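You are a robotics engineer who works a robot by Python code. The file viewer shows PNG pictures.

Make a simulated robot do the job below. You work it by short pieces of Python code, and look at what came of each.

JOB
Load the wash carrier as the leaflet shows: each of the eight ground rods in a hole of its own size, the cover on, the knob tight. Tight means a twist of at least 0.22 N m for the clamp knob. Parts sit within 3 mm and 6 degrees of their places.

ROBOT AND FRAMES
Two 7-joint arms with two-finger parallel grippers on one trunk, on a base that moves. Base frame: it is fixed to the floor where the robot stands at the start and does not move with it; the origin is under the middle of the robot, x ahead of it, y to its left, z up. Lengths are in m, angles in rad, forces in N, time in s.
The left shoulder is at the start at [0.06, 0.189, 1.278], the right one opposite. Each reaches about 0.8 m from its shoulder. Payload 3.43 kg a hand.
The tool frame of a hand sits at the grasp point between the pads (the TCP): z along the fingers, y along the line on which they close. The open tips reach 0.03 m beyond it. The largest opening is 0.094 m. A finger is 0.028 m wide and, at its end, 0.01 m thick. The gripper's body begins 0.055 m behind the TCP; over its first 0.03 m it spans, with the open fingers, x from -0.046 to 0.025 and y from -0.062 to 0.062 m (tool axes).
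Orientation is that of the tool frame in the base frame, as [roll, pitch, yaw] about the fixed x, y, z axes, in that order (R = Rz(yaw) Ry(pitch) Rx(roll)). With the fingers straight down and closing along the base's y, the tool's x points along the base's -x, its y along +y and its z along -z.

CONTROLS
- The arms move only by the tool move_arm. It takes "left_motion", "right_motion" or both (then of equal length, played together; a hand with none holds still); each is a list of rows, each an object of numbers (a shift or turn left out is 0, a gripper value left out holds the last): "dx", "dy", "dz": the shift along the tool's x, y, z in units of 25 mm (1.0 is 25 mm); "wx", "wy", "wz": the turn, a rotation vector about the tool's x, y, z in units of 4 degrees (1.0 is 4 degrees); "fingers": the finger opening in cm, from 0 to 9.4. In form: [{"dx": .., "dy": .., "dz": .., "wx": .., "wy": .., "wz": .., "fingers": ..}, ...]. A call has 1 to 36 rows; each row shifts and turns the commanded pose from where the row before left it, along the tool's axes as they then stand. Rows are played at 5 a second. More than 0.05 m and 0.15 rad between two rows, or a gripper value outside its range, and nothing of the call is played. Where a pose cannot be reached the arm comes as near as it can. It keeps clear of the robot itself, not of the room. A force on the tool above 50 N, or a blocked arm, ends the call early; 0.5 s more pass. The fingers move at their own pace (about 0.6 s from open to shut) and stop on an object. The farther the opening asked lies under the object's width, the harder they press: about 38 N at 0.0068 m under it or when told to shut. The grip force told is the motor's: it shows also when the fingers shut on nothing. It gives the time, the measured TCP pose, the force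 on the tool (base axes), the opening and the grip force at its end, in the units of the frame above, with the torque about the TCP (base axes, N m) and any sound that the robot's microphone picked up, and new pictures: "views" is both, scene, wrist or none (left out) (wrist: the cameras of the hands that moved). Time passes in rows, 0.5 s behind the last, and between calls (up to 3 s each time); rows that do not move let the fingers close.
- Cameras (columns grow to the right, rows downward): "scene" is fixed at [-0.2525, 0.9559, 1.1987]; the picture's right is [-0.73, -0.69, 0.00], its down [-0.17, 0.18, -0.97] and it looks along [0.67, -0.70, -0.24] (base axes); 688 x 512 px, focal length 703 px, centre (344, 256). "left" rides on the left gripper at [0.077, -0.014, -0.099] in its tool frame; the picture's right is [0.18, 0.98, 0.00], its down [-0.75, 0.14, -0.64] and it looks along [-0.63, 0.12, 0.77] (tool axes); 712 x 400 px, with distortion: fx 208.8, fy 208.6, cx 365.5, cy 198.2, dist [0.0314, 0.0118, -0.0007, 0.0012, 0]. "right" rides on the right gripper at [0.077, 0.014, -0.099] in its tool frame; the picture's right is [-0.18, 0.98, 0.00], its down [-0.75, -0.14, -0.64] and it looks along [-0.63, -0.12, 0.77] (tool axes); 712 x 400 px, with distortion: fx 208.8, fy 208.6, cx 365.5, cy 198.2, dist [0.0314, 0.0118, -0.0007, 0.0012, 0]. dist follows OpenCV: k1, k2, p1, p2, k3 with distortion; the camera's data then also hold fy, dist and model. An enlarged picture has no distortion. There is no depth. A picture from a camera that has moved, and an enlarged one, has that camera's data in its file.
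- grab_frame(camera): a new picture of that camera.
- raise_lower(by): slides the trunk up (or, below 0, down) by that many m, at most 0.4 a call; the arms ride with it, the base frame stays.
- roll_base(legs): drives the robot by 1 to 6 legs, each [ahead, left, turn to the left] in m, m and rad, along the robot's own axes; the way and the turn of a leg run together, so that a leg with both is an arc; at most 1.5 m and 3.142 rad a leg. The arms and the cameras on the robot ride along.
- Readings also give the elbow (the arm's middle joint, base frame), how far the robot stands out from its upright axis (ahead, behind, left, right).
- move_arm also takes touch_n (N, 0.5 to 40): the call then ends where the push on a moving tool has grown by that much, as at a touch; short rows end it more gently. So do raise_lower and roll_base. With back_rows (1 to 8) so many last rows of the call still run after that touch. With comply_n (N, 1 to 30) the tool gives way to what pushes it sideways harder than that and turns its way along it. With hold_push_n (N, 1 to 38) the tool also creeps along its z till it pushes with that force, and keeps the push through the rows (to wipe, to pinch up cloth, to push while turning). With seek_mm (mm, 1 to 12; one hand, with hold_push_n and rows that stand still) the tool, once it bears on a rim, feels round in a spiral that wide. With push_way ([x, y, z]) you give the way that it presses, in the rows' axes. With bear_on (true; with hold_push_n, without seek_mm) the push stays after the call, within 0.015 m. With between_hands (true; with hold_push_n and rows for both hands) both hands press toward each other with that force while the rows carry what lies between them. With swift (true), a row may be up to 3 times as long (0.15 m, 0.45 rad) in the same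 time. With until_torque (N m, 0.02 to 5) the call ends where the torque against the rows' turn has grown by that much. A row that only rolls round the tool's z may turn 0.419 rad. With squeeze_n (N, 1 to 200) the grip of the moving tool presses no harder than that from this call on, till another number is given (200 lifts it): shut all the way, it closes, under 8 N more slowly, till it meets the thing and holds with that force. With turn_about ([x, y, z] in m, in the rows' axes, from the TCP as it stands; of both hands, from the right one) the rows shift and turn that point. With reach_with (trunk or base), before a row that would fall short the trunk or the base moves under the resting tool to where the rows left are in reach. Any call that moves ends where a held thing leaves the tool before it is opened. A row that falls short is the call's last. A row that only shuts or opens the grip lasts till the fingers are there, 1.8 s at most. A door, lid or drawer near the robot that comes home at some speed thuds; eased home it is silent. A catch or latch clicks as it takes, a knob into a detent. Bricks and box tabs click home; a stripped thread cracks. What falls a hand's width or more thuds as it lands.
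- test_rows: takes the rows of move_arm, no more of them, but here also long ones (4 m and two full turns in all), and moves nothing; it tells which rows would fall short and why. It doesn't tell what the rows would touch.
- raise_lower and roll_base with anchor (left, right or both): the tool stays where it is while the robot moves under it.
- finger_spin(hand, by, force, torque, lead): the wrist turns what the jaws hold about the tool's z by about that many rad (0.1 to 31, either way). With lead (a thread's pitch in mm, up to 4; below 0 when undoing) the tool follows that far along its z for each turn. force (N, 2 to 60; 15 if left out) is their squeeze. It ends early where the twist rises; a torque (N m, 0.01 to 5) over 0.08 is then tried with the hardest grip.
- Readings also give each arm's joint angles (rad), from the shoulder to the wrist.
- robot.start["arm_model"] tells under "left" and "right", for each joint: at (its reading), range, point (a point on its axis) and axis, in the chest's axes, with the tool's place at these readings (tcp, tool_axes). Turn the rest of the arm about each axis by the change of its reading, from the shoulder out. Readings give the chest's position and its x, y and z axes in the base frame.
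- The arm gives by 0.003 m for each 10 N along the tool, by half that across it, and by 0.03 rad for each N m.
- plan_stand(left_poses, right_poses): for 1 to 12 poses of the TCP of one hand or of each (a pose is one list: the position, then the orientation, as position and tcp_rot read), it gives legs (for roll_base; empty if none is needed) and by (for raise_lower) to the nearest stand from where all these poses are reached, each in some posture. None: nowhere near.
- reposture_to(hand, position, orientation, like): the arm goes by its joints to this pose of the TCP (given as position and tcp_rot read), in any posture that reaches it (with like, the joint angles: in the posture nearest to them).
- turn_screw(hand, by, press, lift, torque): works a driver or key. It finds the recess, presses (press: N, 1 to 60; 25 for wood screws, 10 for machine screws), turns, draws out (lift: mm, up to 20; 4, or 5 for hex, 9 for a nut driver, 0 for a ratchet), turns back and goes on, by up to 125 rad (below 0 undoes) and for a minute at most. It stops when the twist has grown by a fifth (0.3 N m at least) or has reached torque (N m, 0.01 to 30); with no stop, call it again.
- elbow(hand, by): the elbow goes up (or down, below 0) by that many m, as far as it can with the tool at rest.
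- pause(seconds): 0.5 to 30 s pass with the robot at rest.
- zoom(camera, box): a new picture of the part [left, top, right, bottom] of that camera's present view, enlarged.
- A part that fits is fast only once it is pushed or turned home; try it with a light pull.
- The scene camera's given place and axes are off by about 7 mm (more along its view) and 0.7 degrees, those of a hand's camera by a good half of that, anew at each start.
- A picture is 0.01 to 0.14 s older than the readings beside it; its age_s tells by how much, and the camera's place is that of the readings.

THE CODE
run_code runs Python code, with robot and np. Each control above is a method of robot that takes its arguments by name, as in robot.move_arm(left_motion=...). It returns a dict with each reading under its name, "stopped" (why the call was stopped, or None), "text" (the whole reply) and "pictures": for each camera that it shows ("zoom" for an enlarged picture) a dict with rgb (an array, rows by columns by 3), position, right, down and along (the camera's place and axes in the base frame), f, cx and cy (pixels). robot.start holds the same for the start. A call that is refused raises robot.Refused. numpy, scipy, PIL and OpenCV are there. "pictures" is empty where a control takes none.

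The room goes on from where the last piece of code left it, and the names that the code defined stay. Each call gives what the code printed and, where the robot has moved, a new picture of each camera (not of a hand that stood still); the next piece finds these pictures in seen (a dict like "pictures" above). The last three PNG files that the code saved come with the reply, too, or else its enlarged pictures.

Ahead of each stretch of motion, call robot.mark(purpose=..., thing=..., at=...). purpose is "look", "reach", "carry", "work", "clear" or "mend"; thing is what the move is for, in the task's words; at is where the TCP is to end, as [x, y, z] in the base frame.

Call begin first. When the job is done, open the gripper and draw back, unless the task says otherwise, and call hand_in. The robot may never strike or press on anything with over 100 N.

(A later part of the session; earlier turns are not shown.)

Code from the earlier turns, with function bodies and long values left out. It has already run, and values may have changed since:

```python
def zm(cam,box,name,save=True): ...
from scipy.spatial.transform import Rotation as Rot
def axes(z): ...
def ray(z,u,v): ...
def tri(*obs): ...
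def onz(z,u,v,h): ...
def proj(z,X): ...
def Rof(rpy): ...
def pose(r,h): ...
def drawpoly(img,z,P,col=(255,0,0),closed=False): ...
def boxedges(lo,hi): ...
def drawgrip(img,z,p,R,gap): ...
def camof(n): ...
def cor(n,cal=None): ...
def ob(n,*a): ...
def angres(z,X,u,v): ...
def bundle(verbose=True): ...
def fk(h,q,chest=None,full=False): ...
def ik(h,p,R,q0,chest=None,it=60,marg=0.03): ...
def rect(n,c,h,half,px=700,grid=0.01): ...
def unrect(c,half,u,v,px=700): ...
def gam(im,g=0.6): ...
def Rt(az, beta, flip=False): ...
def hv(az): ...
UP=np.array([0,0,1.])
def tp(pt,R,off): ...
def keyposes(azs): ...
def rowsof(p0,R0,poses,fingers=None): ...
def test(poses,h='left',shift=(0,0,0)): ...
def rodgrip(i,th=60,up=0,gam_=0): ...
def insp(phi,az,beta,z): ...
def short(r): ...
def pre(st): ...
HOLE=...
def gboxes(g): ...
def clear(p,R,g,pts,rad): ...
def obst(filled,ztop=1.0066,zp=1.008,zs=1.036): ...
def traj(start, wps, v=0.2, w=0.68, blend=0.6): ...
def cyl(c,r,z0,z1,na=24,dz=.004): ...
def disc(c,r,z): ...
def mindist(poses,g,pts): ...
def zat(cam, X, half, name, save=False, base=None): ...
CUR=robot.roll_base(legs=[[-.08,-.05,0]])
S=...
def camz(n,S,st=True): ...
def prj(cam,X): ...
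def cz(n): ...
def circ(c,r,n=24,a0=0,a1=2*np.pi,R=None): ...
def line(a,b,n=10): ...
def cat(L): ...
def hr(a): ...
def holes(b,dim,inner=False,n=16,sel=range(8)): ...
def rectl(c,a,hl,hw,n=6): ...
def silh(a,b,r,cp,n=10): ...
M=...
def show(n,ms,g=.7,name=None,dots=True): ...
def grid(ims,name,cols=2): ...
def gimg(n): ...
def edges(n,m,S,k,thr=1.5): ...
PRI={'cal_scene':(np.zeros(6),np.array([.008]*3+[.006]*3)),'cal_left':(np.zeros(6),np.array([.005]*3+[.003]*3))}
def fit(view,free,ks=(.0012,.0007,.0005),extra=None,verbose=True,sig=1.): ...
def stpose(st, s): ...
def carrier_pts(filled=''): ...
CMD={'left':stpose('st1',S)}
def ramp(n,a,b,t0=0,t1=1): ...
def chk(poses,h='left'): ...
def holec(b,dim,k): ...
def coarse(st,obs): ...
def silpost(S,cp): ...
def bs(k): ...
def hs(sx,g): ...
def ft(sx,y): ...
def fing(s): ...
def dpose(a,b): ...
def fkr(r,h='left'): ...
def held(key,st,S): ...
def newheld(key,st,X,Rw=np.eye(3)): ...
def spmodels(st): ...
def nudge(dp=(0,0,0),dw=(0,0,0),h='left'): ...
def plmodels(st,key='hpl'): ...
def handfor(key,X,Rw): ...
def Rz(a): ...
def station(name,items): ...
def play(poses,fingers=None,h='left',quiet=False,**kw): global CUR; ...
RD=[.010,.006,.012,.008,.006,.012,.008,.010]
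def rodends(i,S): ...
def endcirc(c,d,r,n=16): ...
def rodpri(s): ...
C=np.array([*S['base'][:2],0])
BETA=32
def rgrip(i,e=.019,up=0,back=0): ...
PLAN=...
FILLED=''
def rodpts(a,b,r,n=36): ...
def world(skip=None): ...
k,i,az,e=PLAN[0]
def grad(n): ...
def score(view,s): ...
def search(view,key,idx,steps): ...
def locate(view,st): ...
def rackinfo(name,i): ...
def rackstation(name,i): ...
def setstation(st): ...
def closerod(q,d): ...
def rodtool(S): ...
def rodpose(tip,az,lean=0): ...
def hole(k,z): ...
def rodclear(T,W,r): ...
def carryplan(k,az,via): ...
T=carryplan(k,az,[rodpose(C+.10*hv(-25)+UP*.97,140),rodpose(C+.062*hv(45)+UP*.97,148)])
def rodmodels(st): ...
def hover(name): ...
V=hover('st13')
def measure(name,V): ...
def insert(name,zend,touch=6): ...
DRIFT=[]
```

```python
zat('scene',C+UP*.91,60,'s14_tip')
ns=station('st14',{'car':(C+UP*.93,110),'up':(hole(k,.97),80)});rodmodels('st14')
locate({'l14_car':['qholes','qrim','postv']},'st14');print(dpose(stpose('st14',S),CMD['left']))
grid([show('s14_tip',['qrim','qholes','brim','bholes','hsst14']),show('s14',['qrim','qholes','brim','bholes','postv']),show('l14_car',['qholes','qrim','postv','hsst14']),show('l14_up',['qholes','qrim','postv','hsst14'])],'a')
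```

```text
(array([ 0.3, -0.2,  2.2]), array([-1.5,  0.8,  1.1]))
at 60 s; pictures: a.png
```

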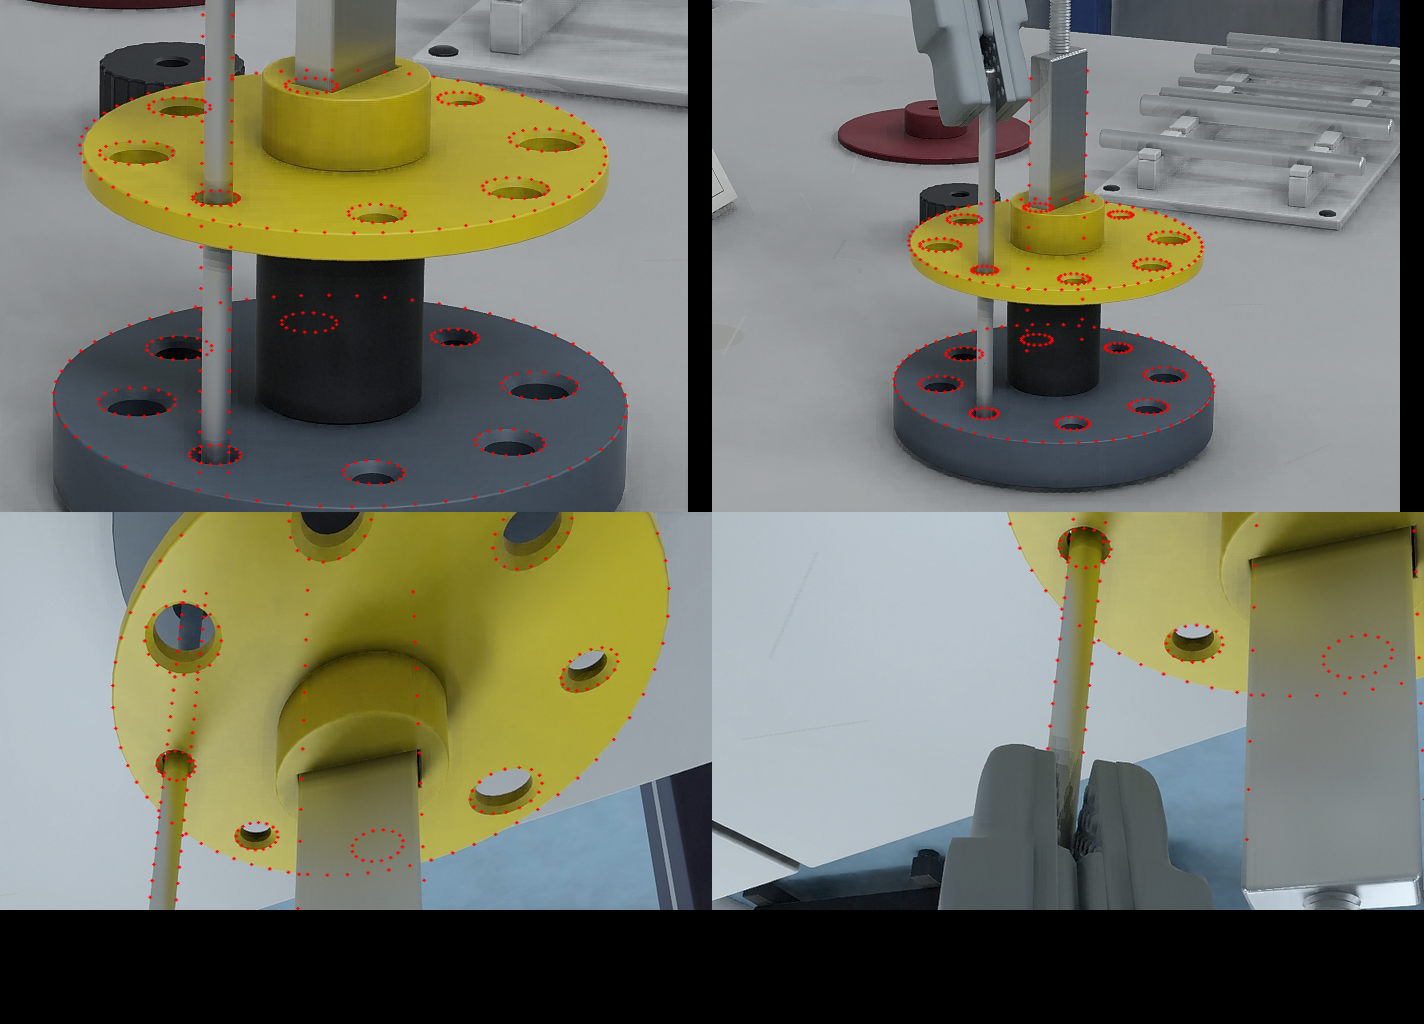

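```python
def undrift(f=1.):
    dp,w=DRIFT[-1];nudge(-1000*f*dp,-1000*f*w)
def release():
    global FILLED
    p,R=CMD['left'];g=RD[i]*100+.55
    T=[(p,R)]+traj((p,R),[(p+UP*.03,R,.1),(p+UP*.06-.012*hv(az),R,.16)],blend=.4)
    robot.mark(purpose='clear',thing='%d mm ground rod'%round(RD[i]*1000),at=list(T[-1][0]))
    print('release clearance',mindist(T,g/100,world()),chk(T))
    play(T,[g]*len(T));FILLED+=k;undrift()
    return g
def reachplan(g0,via):
    T=traj(CMD['left'],via+[rgrip(i,e,.07,.015),rgrip(i,e,.025,.004)+(.12,),rgrip(i,e)+(.05,)],v=.2)
    f=ramp(len(T),g0,RD[i]*100+1.3,.1,.6);md=mindist(T,np.array(f)/100,world(i));ok=chk(T)
    print(len(T),ok,md);return T,f,ok=='ok' and md[:-5].min()>=12
def rodtop(kk):
    n='s_top'+kk;X=hole(kk,1.005);zat('scene',X,58,n);return n
g0=release()
n=rodtop('d');S['rt']=np.array([1.0075])
def topmodel(kk): 
    def f(S,cp): return circ(hole(kk,S['rt'][0]),HOLE[kk][1]/2-.0005,16)
    M['rt'+kk]=f
topmodel('d');show(n,['rtd','post'],name='b')
k,i,az,e=PLAN[1]
T,f,ok=reachplan(g0,[tp(C+.10*hv(-25)+UP*1.075,Rt(140,32),[0,0,.03])])
```

```text
release clearance [ 3  6 10 15 18 19] ok
t 62.3 stopped None | off [-1.7 -0.4  3.5] [-1.7 -1.6 -0.4] | F [0.4, 0.7, 0.0] T [0.04, -0.02, 0.05] gap 0.0119 0.1 q [0.436, 1.0, -0.155, 1.588, 2.681, -1.127, -0.585] chest z 1.2728
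25 ok [ 20  26  42  68  91 109 123 138 149 151 132 115  98  88  84  71  63  56  43  28  15  10  10   7   5]
at 62 s; pictures: scene, left, b.png
```

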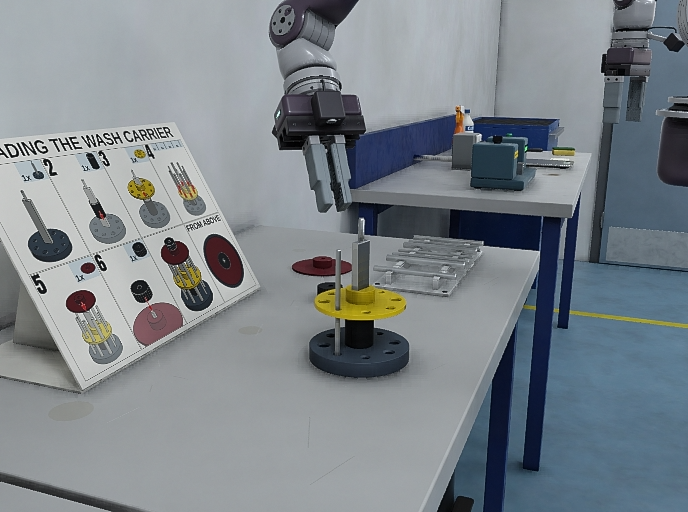

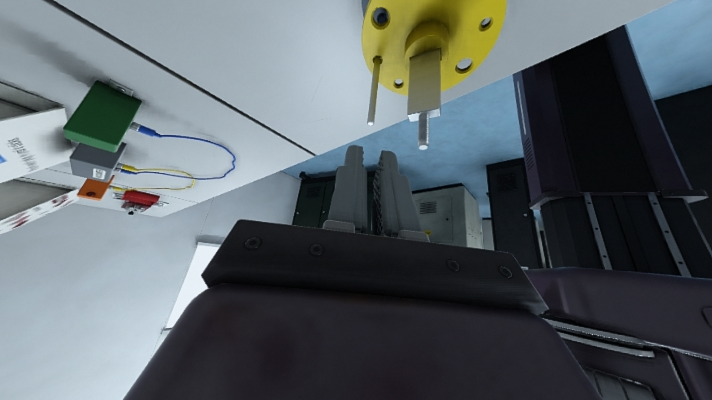

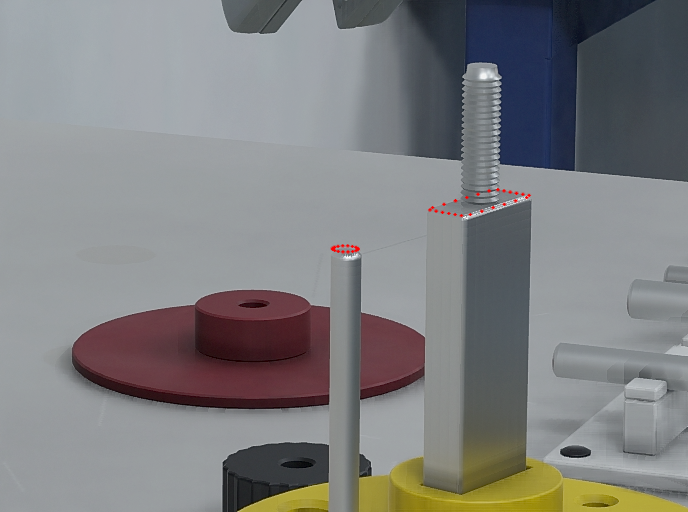

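```python
NST=[15]
def nxt(): NST[0]+=1;return 'st%d'%NST[0]
def fetch(T,f):
    robot.mark(purpose='reach',thing='%d mm ground rod'%round(RD[i]*1000),at=list(T[-1][0]))
    play(T,f);st=nxt();V=rackstation(st,i);q,d=rackinfo(st,i)
    grid([show(n,V[n]) for n in V],'b')
    want=np.array([-e*np.sin(np.radians(BETA)),0,.03-e*np.cos(np.radians(BETA))])
    return q,d,np.abs(q-want).max()<.003 and not CUR['stopped']
def carry(via):
    global V,STH
    T=carryplan(k,az,via);W=world();ok=chk(T+[rodpose(hole(k,.866),az)]);rc=rodclear(T,W,RD[i]/2);md=mindist(T,RD[i],W)
    print(len(T),ok,rc,md,'seated',mindist([rodpose(hole(k,.8675),az)],RD[i]+.0055,W))
    if ok!='ok' or rc[3:-4].min()<12 or md[3:].min()<12: print('NOT PLAYED');return
    robot.mark(purpose='carry',thing='%d mm ground rod'%round(RD[i]*1000),at=list(rodpose(hole(k,.868),az)[0]))
    play(T);STH=nxt();V=hover(STH);return measure(STH,V)
if ok:
    q,d,ok=fetch(T,f)
    if ok:
        closerod(q,d)
        carry([rodpose(C+.075*hv(-100)+UP*.97,95),rodpose(C+.055*hv(185)+UP*.97,76)])
```

```text
t 68.1 stopped None | off [ 0.5 -2.6  1.2] [-0.1 -1.9  1.7] | F [0.0, 0.5, 0.0] T [-0.03, 0.01, -0.02] gap 0.0207 0.0 q [-0.782, 1.025, 0.906, 0.937, 1.363, -0.934, 2.829] chest z 1.2686
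hand-cmd (array([ 0.5, -1. ,  1.4]), array([ 0.5, -2.4,  1.6])) rod end in tool [-11.3  -1.1  14.6] dir [0.5279 0.0016 0.8493] lean 31.863144172973403 st [-0.1 -0.9  0.1 -2.4 -0.4 -0.5]
t 69.1 stopped None | off [ 1.  -0.7  2.6] [2.  0.1 1.1] | F [1.0, 0.0, -0.4] T [0.01, -0.01, -0.01] gap 0.0063 38.0 q [-0.78, 1.023, 0.908, 0.939, 1.361, -0.934, 2.827] chest z 1.2686
28 ok [ 1  5 21 38 49 48 44 43 45 46 41 38 44 59 70 72 76 81 74 50 33 29 27 23 19 11  5  3] [  6  11  18  30  45  54  61  75  80  87 100 117 131 148 165 156 141 124 108  94  81  71  61  51  43  35  31  29] seated [10]
t 75.5 stopped None | off [ 0.4 -1.1 -1.5] [-6.5 -0.2  1.6] | F [0.9, 1.2, -0.6] T [0.05, 0.01, 0.0] gap 0.0063 37.9 q [0.469, 0.496, 0.091, 2.381, 1.042, -0.443, -0.288] chest z 1.2687
hrod [-0.0117  0.      0.015   0.5537  0.0003] prior [-0.0113  0.      0.0146  0.5561  0.    ] st [ 0.3 -0.1 -0.5 -0.9 -0.5  0.6]
tip-hole mm [ 1.3 -1.7  4.6] top-hole [ 1.2 -1.1] hand-cmd [ 1.1 -1.6 -1.8] [-6.3 -0.3  2.5]
at 76 s; pictures: scene, left, b.png, a.png
```

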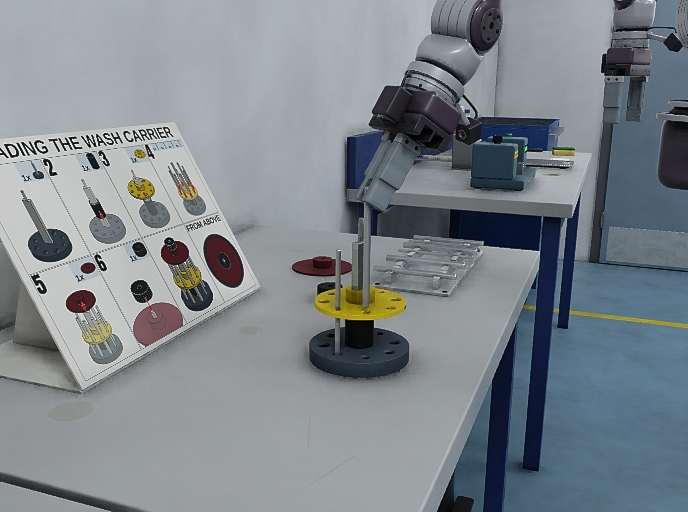

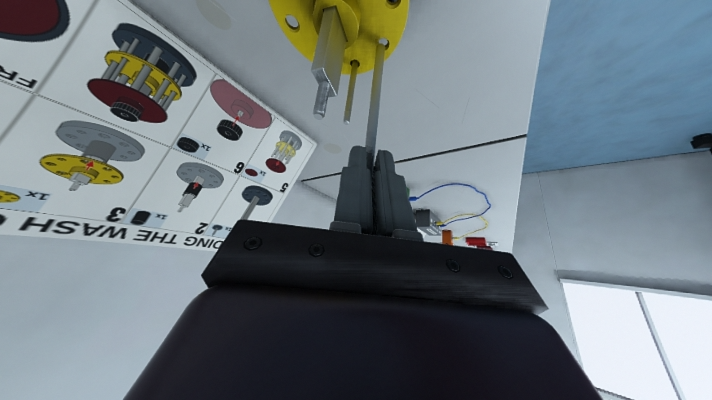

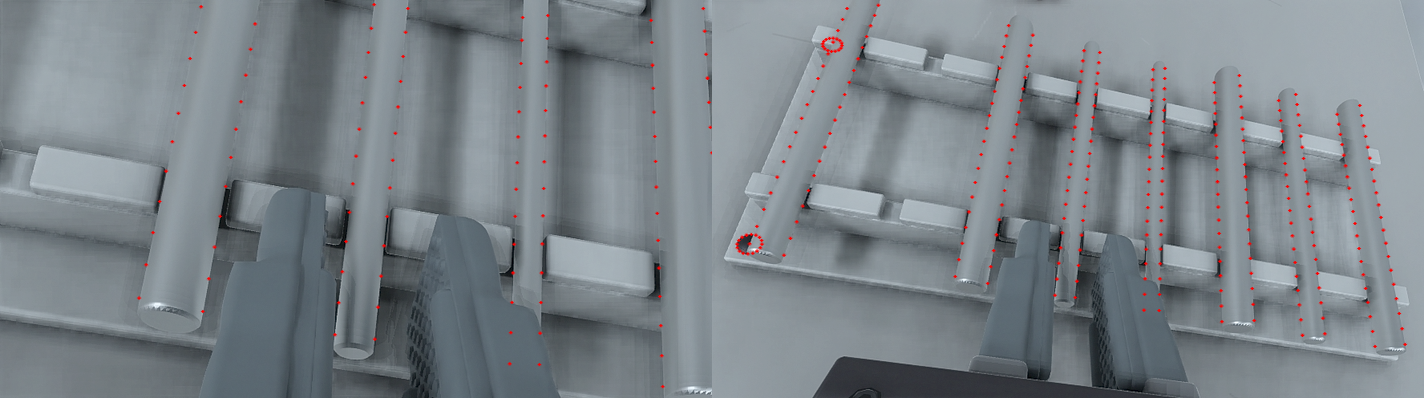

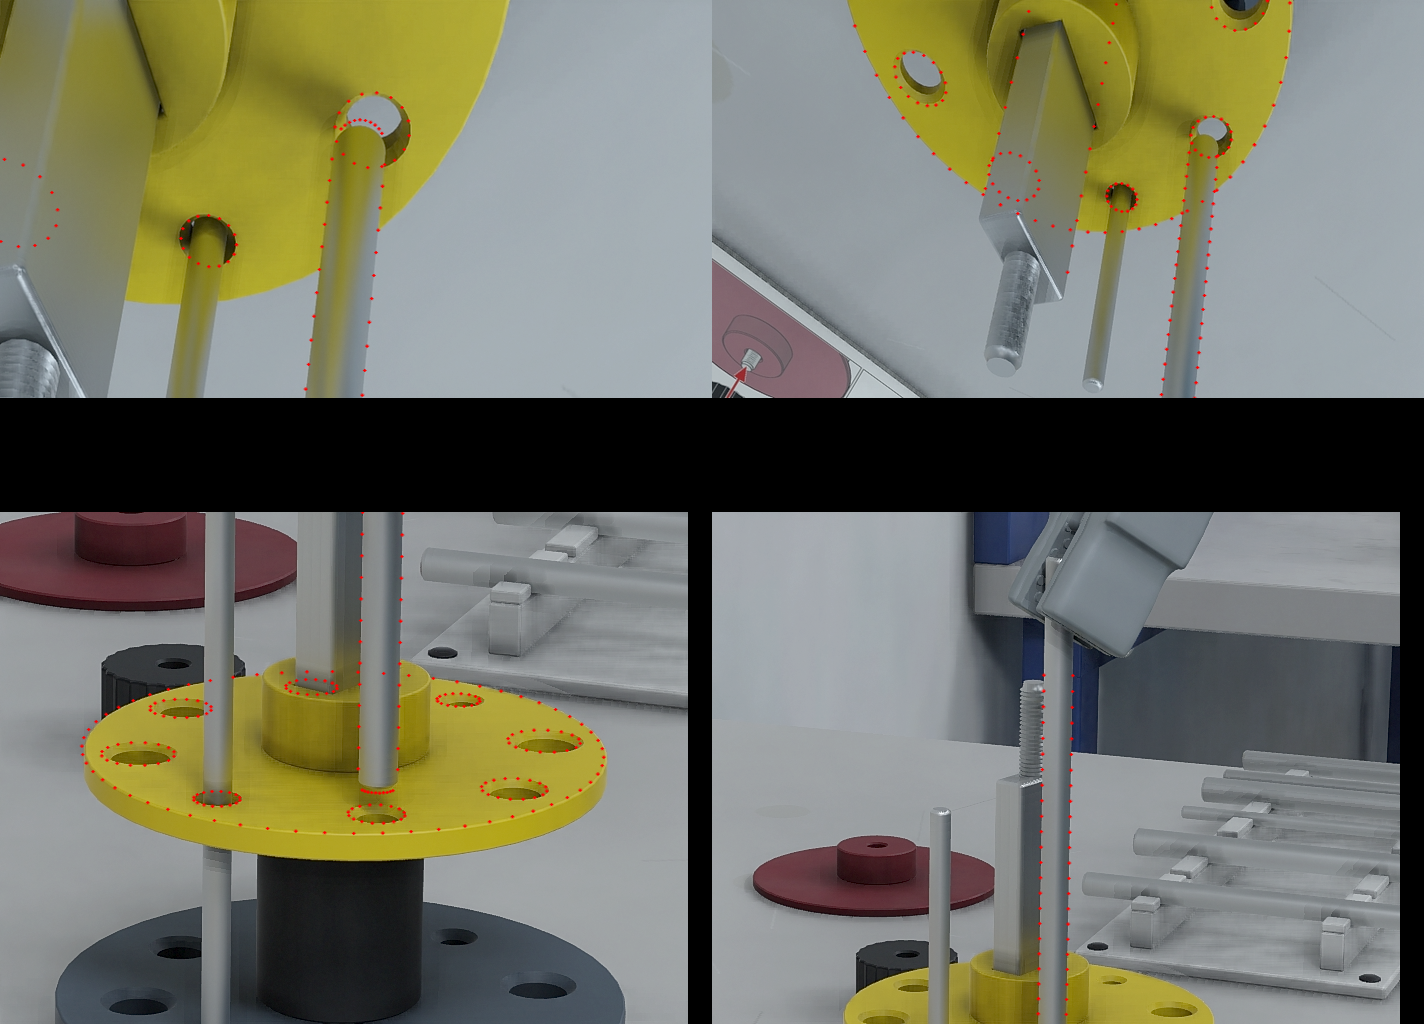

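```python
def insert(name,zend=.8655,touch=6,fr=.75):
    act=stpose(name,S);old=CMD['left']
    dp=(act[0]-old[0])*np.array([fr,fr,0]);w=Rot.from_matrix(act[1]@old[1].T).as_rotvec()*fr*.7;DRIFT.append((dp,w));nudge(1000*dp,1000*w)
    T=traj(CMD['left'],[rodpose(hole(k,.9385),az)+(.012,),rodpose(hole(k,.928),az)+(.025,),rodpose(hole(k,zend),az)+(.04,)],blend=.4)
    play(T,touch_n=touch)
    p,R=pose(CUR,'left');t=p+R@rodtool(S)[1]-hole(k,S['base'][2]);print('tip by reading',np.round(1000*t,1));return t
def refitplate(n): 
    fit({n:['qrim','qholes']},['pl2'],ks=(.0008,.0005),verbose=False,extra=lambda s:np.r_[(s['pl2'][:2]-s['base'][:2])/.0004,(s['pl2'][2]-.9354)/.00005]);print('plate-base',S['pl2']-S['base'])
refitplate(list(V)[3])
t=insert(STH)
zm('scene',[285,225,435,385],'s_chk')
```

```text
plate-base [-0.0001 -0.0001  0.0558 -0.0096]
t 79.8 stopped stopped in row 14 (left hand): the force on the tool changed by as much as was asked; the commanded pose now lies on the row's line, as far along as the tool got | off [0.1 0.7 0. ] [-4.1 -0.7  1.6] | F [0.1, -0.5, -0.6] T [0.03, -0.03, 0.02] gap 0.0063 37.9 q [0.473, 0.668, 0.271, 2.234, 0.747, -0.574, 0.045] chest z 1.2686
tip by reading [  0.2   0.1 -12.7]
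at 80 s; pictures: scene, left, s_chk.png
```

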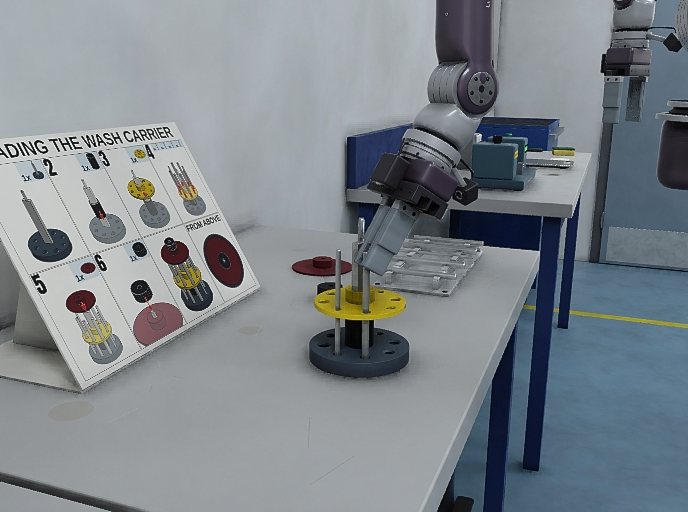

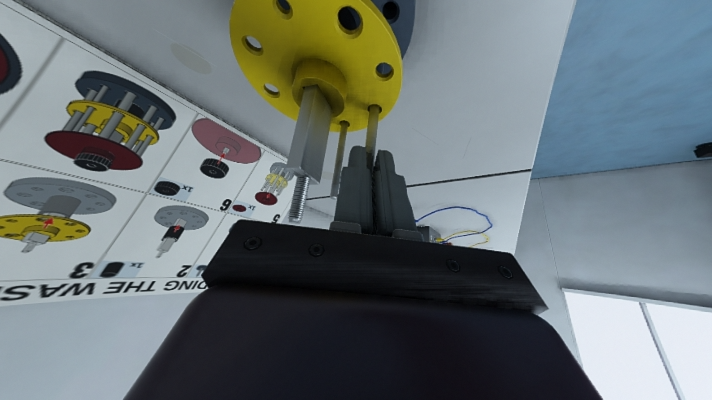

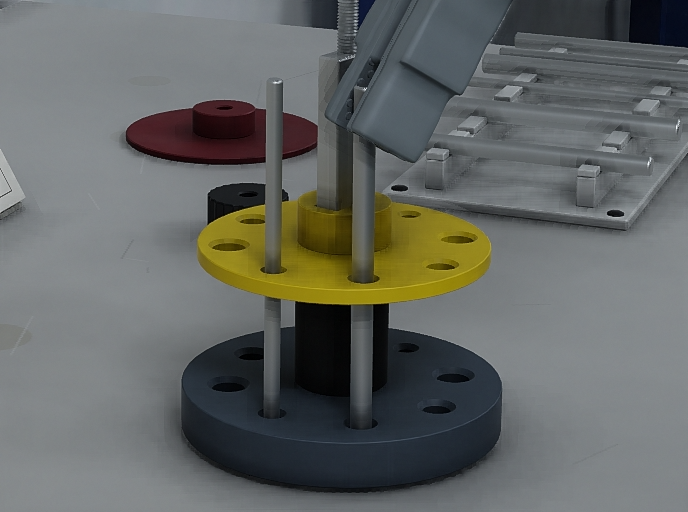

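```python
def undrift(f=.5):
    dp,w=DRIFT[-1];nudge(-1000*f*dp,-1000*f*w)
def fetch(T,f):
    robot.mark(purpose='reach',thing='%d mm ground rod'%round(RD[i]*1000),at=list(T[-1][0]))
    play(T,f);st=nxt();V=rackstation(st,i);q,d=rackinfo(st,i)
    grid([show(n,V[n]) for n in V],'b')
    want=np.array([-e*np.sin(np.radians(BETA)),0,.03-e*np.cos(np.radians(BETA))])
    dp,w=dpose(stpose(st,S),CMD['left']);nudge(dp*.4,w*.2)
    return q,d,np.abs(q-want).max()<.0035 and not CUR['stopped']
g0=release()
k,i,az,e=PLAN[2]
T,f,ok=reachplan(g0,[tp(C+.10*hv(-95)+UP*1.075,Rt(95,28),[0,0,.03])])
if ok:
    q,d,ok=fetch(T,f)
    if ok:
        closerod(q,d)
        carry([rodpose(C+.10*hv(-15)+UP*.97,135),rodpose(C+.058*hv(35)+UP*.968,az)])
```

```text
release clearance [10 13 13 17 20 22] ok
t 81.6 stopped None | off [-2.  -1.2 -1.4] [ 0.6 -2.3  1.6] | F [-0.7, -1.0, 0.8] T [-0.01, 0.01, 0.02] gap 0.0136 0.1 q [0.44, 0.494, 0.169, 2.375, 0.949, -0.487, -0.155] chest z 1.2687
28 ok [ 21  24  40  67  91 109 123 136 149 156 158 142 127 116 102  90  82  78  76  71  68  58  42  26  16  11   8   7]
t 88.3 stopped None | off [-0.6 -1.1  0.7] [-4.5  1.6 -1.4] | F [-0.4, -0.7, -0.4] T [0.01, 0.03, 0.02] gap 0.0248 0.1 q [-0.74, 0.873, 1.227, 0.787, 1.306, -0.922, 2.855] chest z 1.2744
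hand-cmd (array([-0.9,  0.7,  0.5]), array([-4.3,  1.7, -0.9])) rod end in tool [-10.2   1.   14.7] dir [ 0.5327 -0.0008  0.8463] lean 32.18889424943534 st [ 0.6 -1.5 -0.1 -1.6 -1.3 -0.1]
t 89.3 stopped None | off [-1.9 -2.5  0.4] [-1.1  3.5 -1.1] | F [-0.5, 0.1, -0.5] T [0.01, 0.01, 0.01] gap 0.0107 38.4 q [-0.744, 0.878, 1.222, 0.785, 1.312, -0.922, 2.85] chest z 1.2743
24 ok [ 3  8 23 39 52 55 50 42 40 45 56 45 44 50 65 81 69 46 30 23 16  8  3  1] [  8  12  22  39  55  65  71  79  93 112 132 151 151 143 130 117 104  90  76  60  45  36  31  30] seated [11]
t 95.2 stopped None | off [ 0.1 -1.1  0.5] [-1.   3.1 -0.4] | F [-0.6, -0.8, -1.0] T [-0.01, 0.0, -0.02] gap 0.0107 37.6 q [0.346, 0.923, -0.15, 1.731, 2.485, -0.963, -0.747] chest z 1.2745
hrod [-0.0104  0.0001  0.0151  0.5543 -0.0002] prior [-0.0102  0.      0.0147  0.5618  0.    ] st [ 0.7 -1.3  1.5 -1.4  0.2  0.2]
tip-hole mm [-0.3  0.6  6.7] top-hole [ 0.8 -0.2] hand-cmd [ 1.2 -0.4  0.3] [-0.1  3.2 -0.9]
at 95 s; pictures: scene, left, b.png, a.png
```

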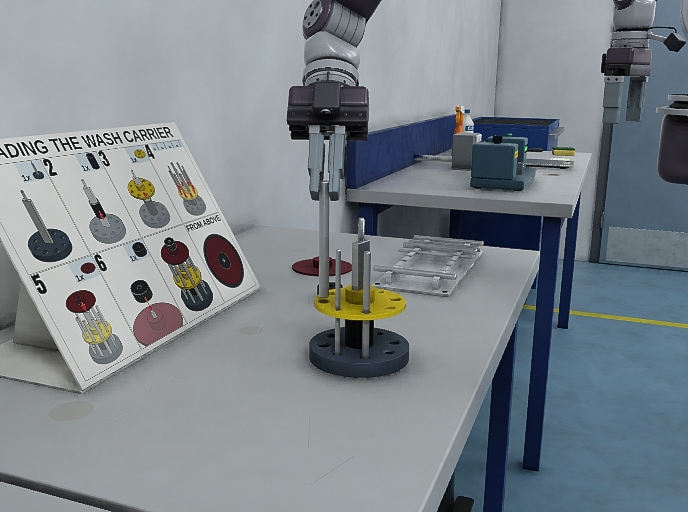

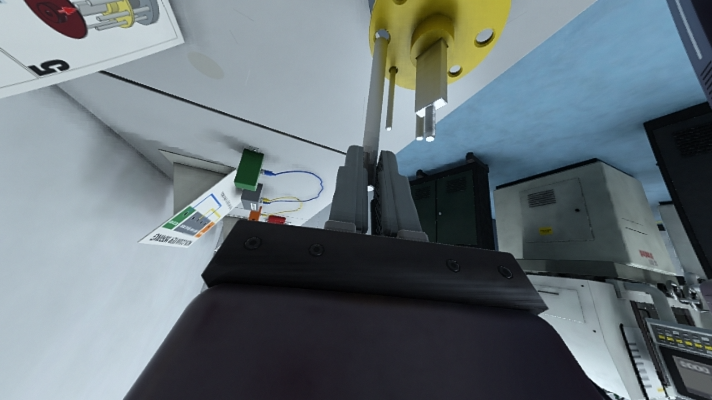

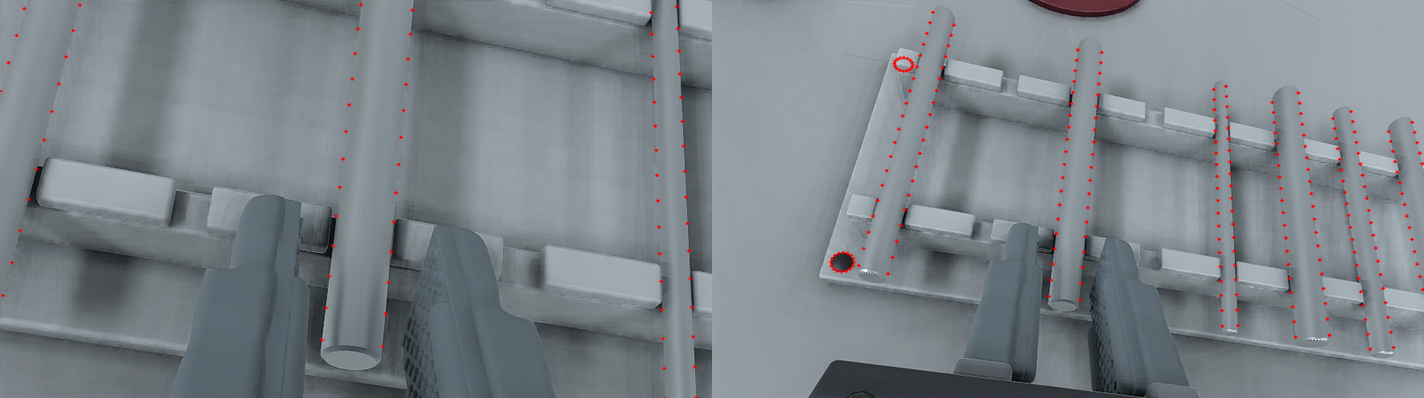

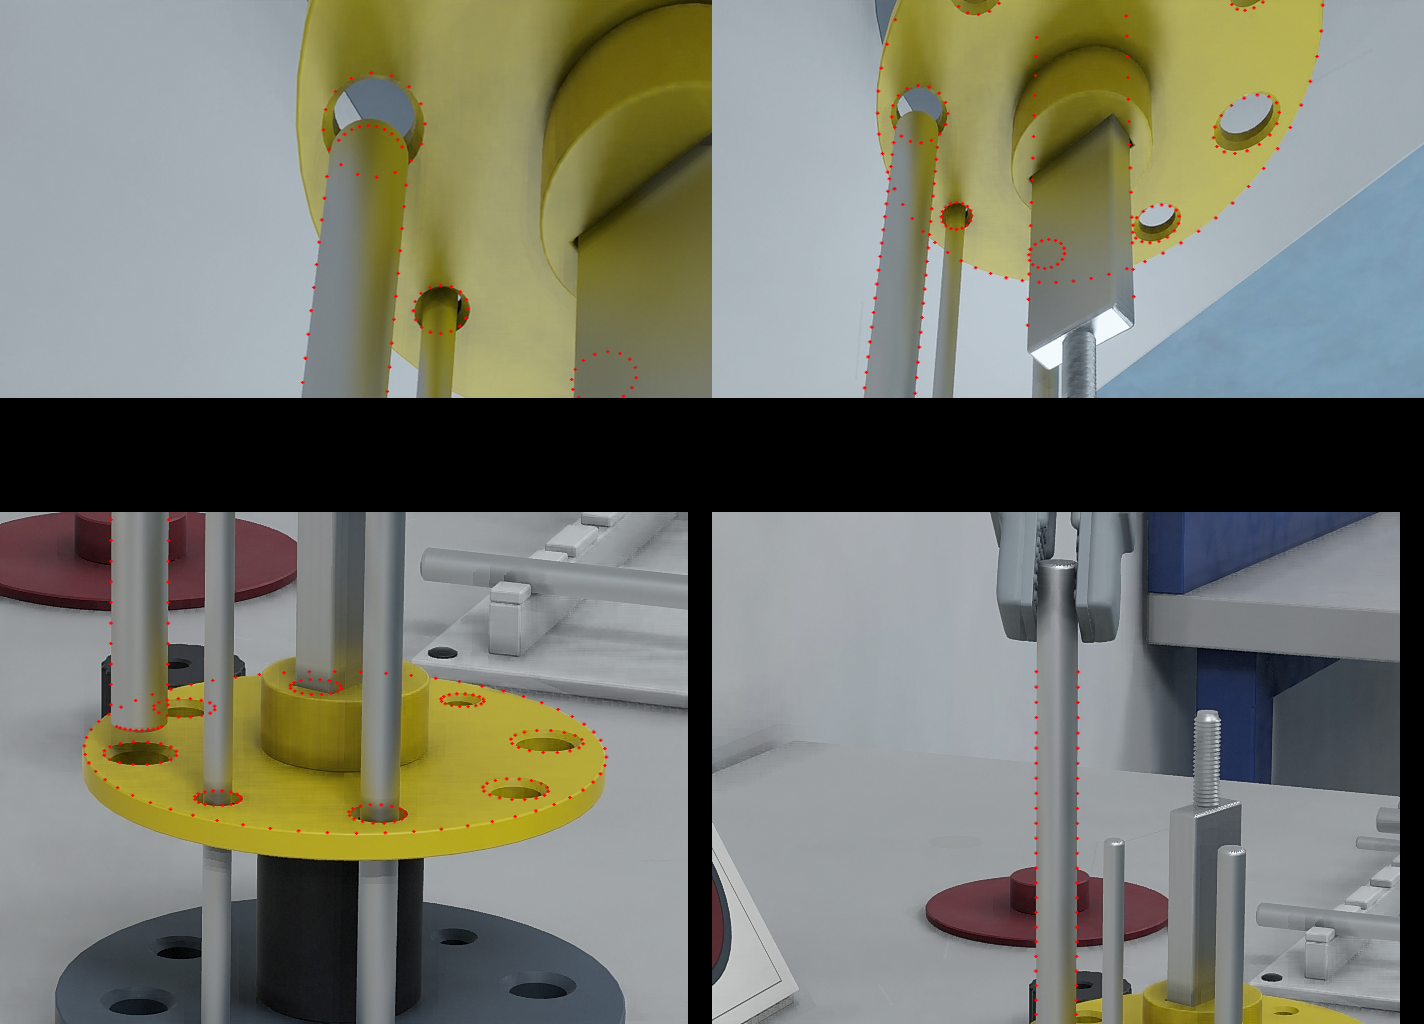

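```python
def measure(name,V):
    n=list(V);hs_,ht_='hs'+name,'ht'+name
    V[n[1]]=['qrim','qholes','postv',hs_];refitplate(n[3])
    locate({n[0]:['qholes','qrim'],n[1]:['qrim','qholes','postv']},name)
    S['hrod']=PRI['hrod'][0].copy()
    search({x:[hs_] for x in (n[0],n[1],n[2])},'hrod',[4],[np.arange(-.009,.01,.0015)])
    search({n[0]:[ht_]},'hrod',[3],[np.arange(-.02,.021,.001)])
    fit(V,[name,'hrod'],ks=(.0005,.0004),verbose=False)
    p,R=stpose(name,S);a,b,d=rodtool(S);a,b=p+R@a,p+R@b
    print('hrod',S['hrod'],'prior',PRI['hrod'][0],'st',np.round(S[name]*1000,1))
    print('tip-hole mm',np.round(1000*(b-hole(k,S['pl2'][2])),1),'top-hole',np.round(1000*(a-hole(k,0))[:2],1),'hand-cmd',*dpose((p,R),CMD['left']))
    grid([show(x,V[x]) for x in (n[0],n[1],n[3],n[4])],'a')
    return a,b
a,b=measure(STH,V)
```

```text
plate-base [ 0.0002 -0.0001  0.0559  0.004 ]
hrod [-0.0101  0.      0.0151  0.5593 -0.0008] prior [-0.0102  0.      0.0147  0.5618  0.    ] st [ 0.7 -0.6  1.  -1.5  0.2  0.4]
tip-hole mm [ 0.5 -0.3  6.4] top-hole [ 1.  -0.6] hand-cmd [ 1.  -0.4  0.2] [0.1 2.9 0. ]
at 95 s; pictures: a.png
```

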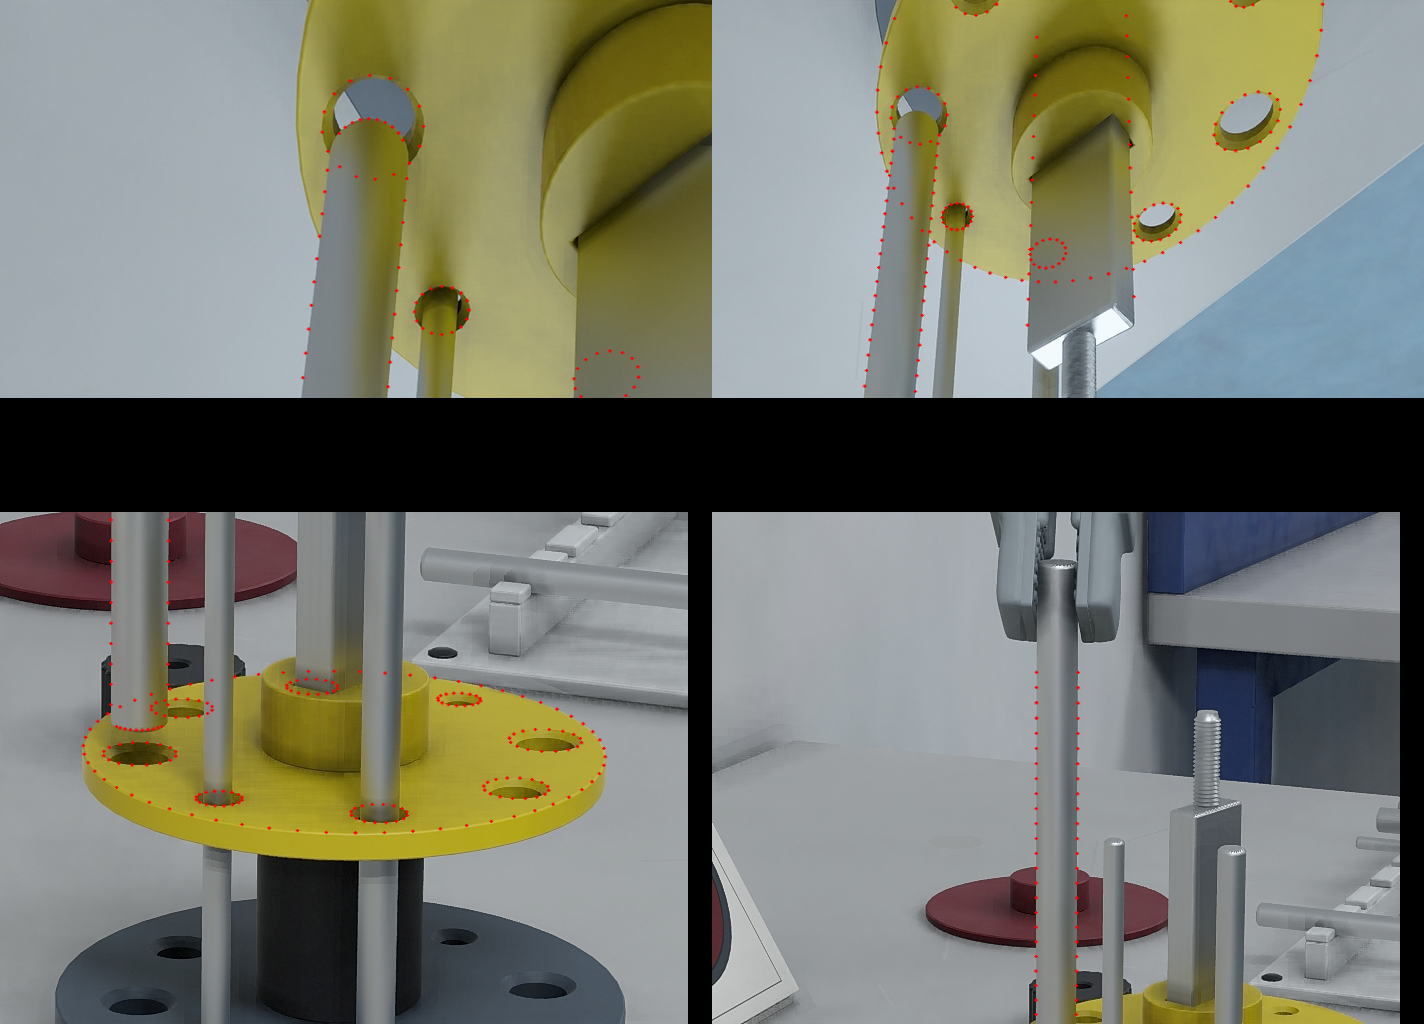

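```python
def cycle(n,via_out,via_in):
    global k,i,az,e
    t=insert(STH)
    if t[2]>-.009: print('NOT SEATED');zm('scene',[285,225,435,385],'c');return
    g0=release();zm('scene',[290,210,430,385],'c')
    if n>=len(PLAN): return
    k,i,az,e=PLAN[n]
    T,f,ok=reachplan(g0,via_out())
    if not ok: print('REACH NOT PLAYED');return
    q,d,ok=fetch(T,f)
    if not ok: print('GRIP OFF');return
    closerod(q,d);carry(via_in())
cycle(3,lambda:[tp(C+.13*hv(-35)+UP*1.07,Rt(135,25),[0,0,.03])],lambda:[rodpose(C+.08*hv(-105)+UP*.97,98)])
```

```text
t 99.5 stopped stopped in row 14 (left hand): the force on the tool changed by as much as was asked; the commanded pose now lies on the row's line, as far along as the tool got | off [-1.7 -0.7  0. ] [ 4.3 -2.5  0.2] | F [0.3, 0.0, 0.2] T [0.06, -0.07, 0.02] gap 0.0107 38.3 q [0.347, 1.065, -0.084, 1.669, 2.41, -0.846, -0.628] chest z 1.2745
tip by reading [ -1.3  -0.1 -12. ]
release clearance [12 13 13 20 21 24] ok
t 101.1 stopped None | off [ 0.3 -2.   1.5] [-0.7  3.5 -3.9] | F [0.4, -0.6, 0.1] T [-0.01, 0.0, 0.01] gap 0.0177 0.1 q [0.323, 0.944, -0.12, 1.693, 2.494, -0.956, -0.731] chest z 1.2745
24 ok [ 26  35  59  90 115 129 134 141 143 142 140 123 106  92  81  74  68  57  42  27  16  11   7   6]
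t 107.0 stopped None | off [-0.4 -3.7  0.9] [ 0.1  4.7 -3. ] | F [-0.3, -0.2, -0.8] T [0.0, 0.0, 0.02] gap 0.0228 0.0 q [-0.639, 0.67, 1.477, 0.869, 1.112, -0.948, 3.009] chest z 1.2698
hand-cmd (array([-0.7, -1.2,  1.2]), array([ 0.4,  5.2, -3.1])) rod end in tool [-10.5  -0.8  15.5] dir [ 0.5338 -0.0031  0.8456] lean 32.266121679125995 st [ 1.2 -0.7 -0.8 -1.5 -1.2 -0.6]
t 108.2 stopped None | off [-0.4 -1.1 -0.5] [ 1.3  2.  -2.6] | F [-0.6, 0.5, 0.2] T [0.01, 0.04, 0.0] gap 0.0085 38.0 q [-0.639, 0.672, 1.478, 0.867, 1.11, -0.955, 3.012] chest z 1.2697
27 ok [ 1  6 21 39 52 56 55 52 50 51 55 63 68 68 69 71 74 78 68 50 35 26 24 17  9  4  1] [  8  12  21  37  54  64  73  84  98 113 126 135 145 142 139 131 122 110 101  93  84  72  60  48  42  38  36] seated [18]
t 114.8 stopped None | off [ 3.3 -1.6  0.1] [-0.1  0.5 -3.6] | F [-0.1, 0.7, -0.3] T [-0.01, 0.0, 0.0] gap 0.0085 37.9 q [0.307, 0.543, 0.0, 2.417, 1.466, -0.517, -0.342] chest z 1.2705
plate-base [-0.0002 -0.0001  0.0558 -0.0124]
hrod [-0.0111 -0.      0.0157  0.5548 -0.0002] prior [-0.0105  0.      0.0155  0.5632  0.    ] st [-1.1 -0.9 -0.1 -0.9 -0.2  0.7]
tip-hole mm [ 3.1 -1.   6.7] top-hole [ 3.1 -1.9] hand-cmd [ 2.6 -1.8 -0.1] [-1.3  1.3 -3.1]
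at 115 s; pictures: scene, left, c.png, b.png, a.png
```

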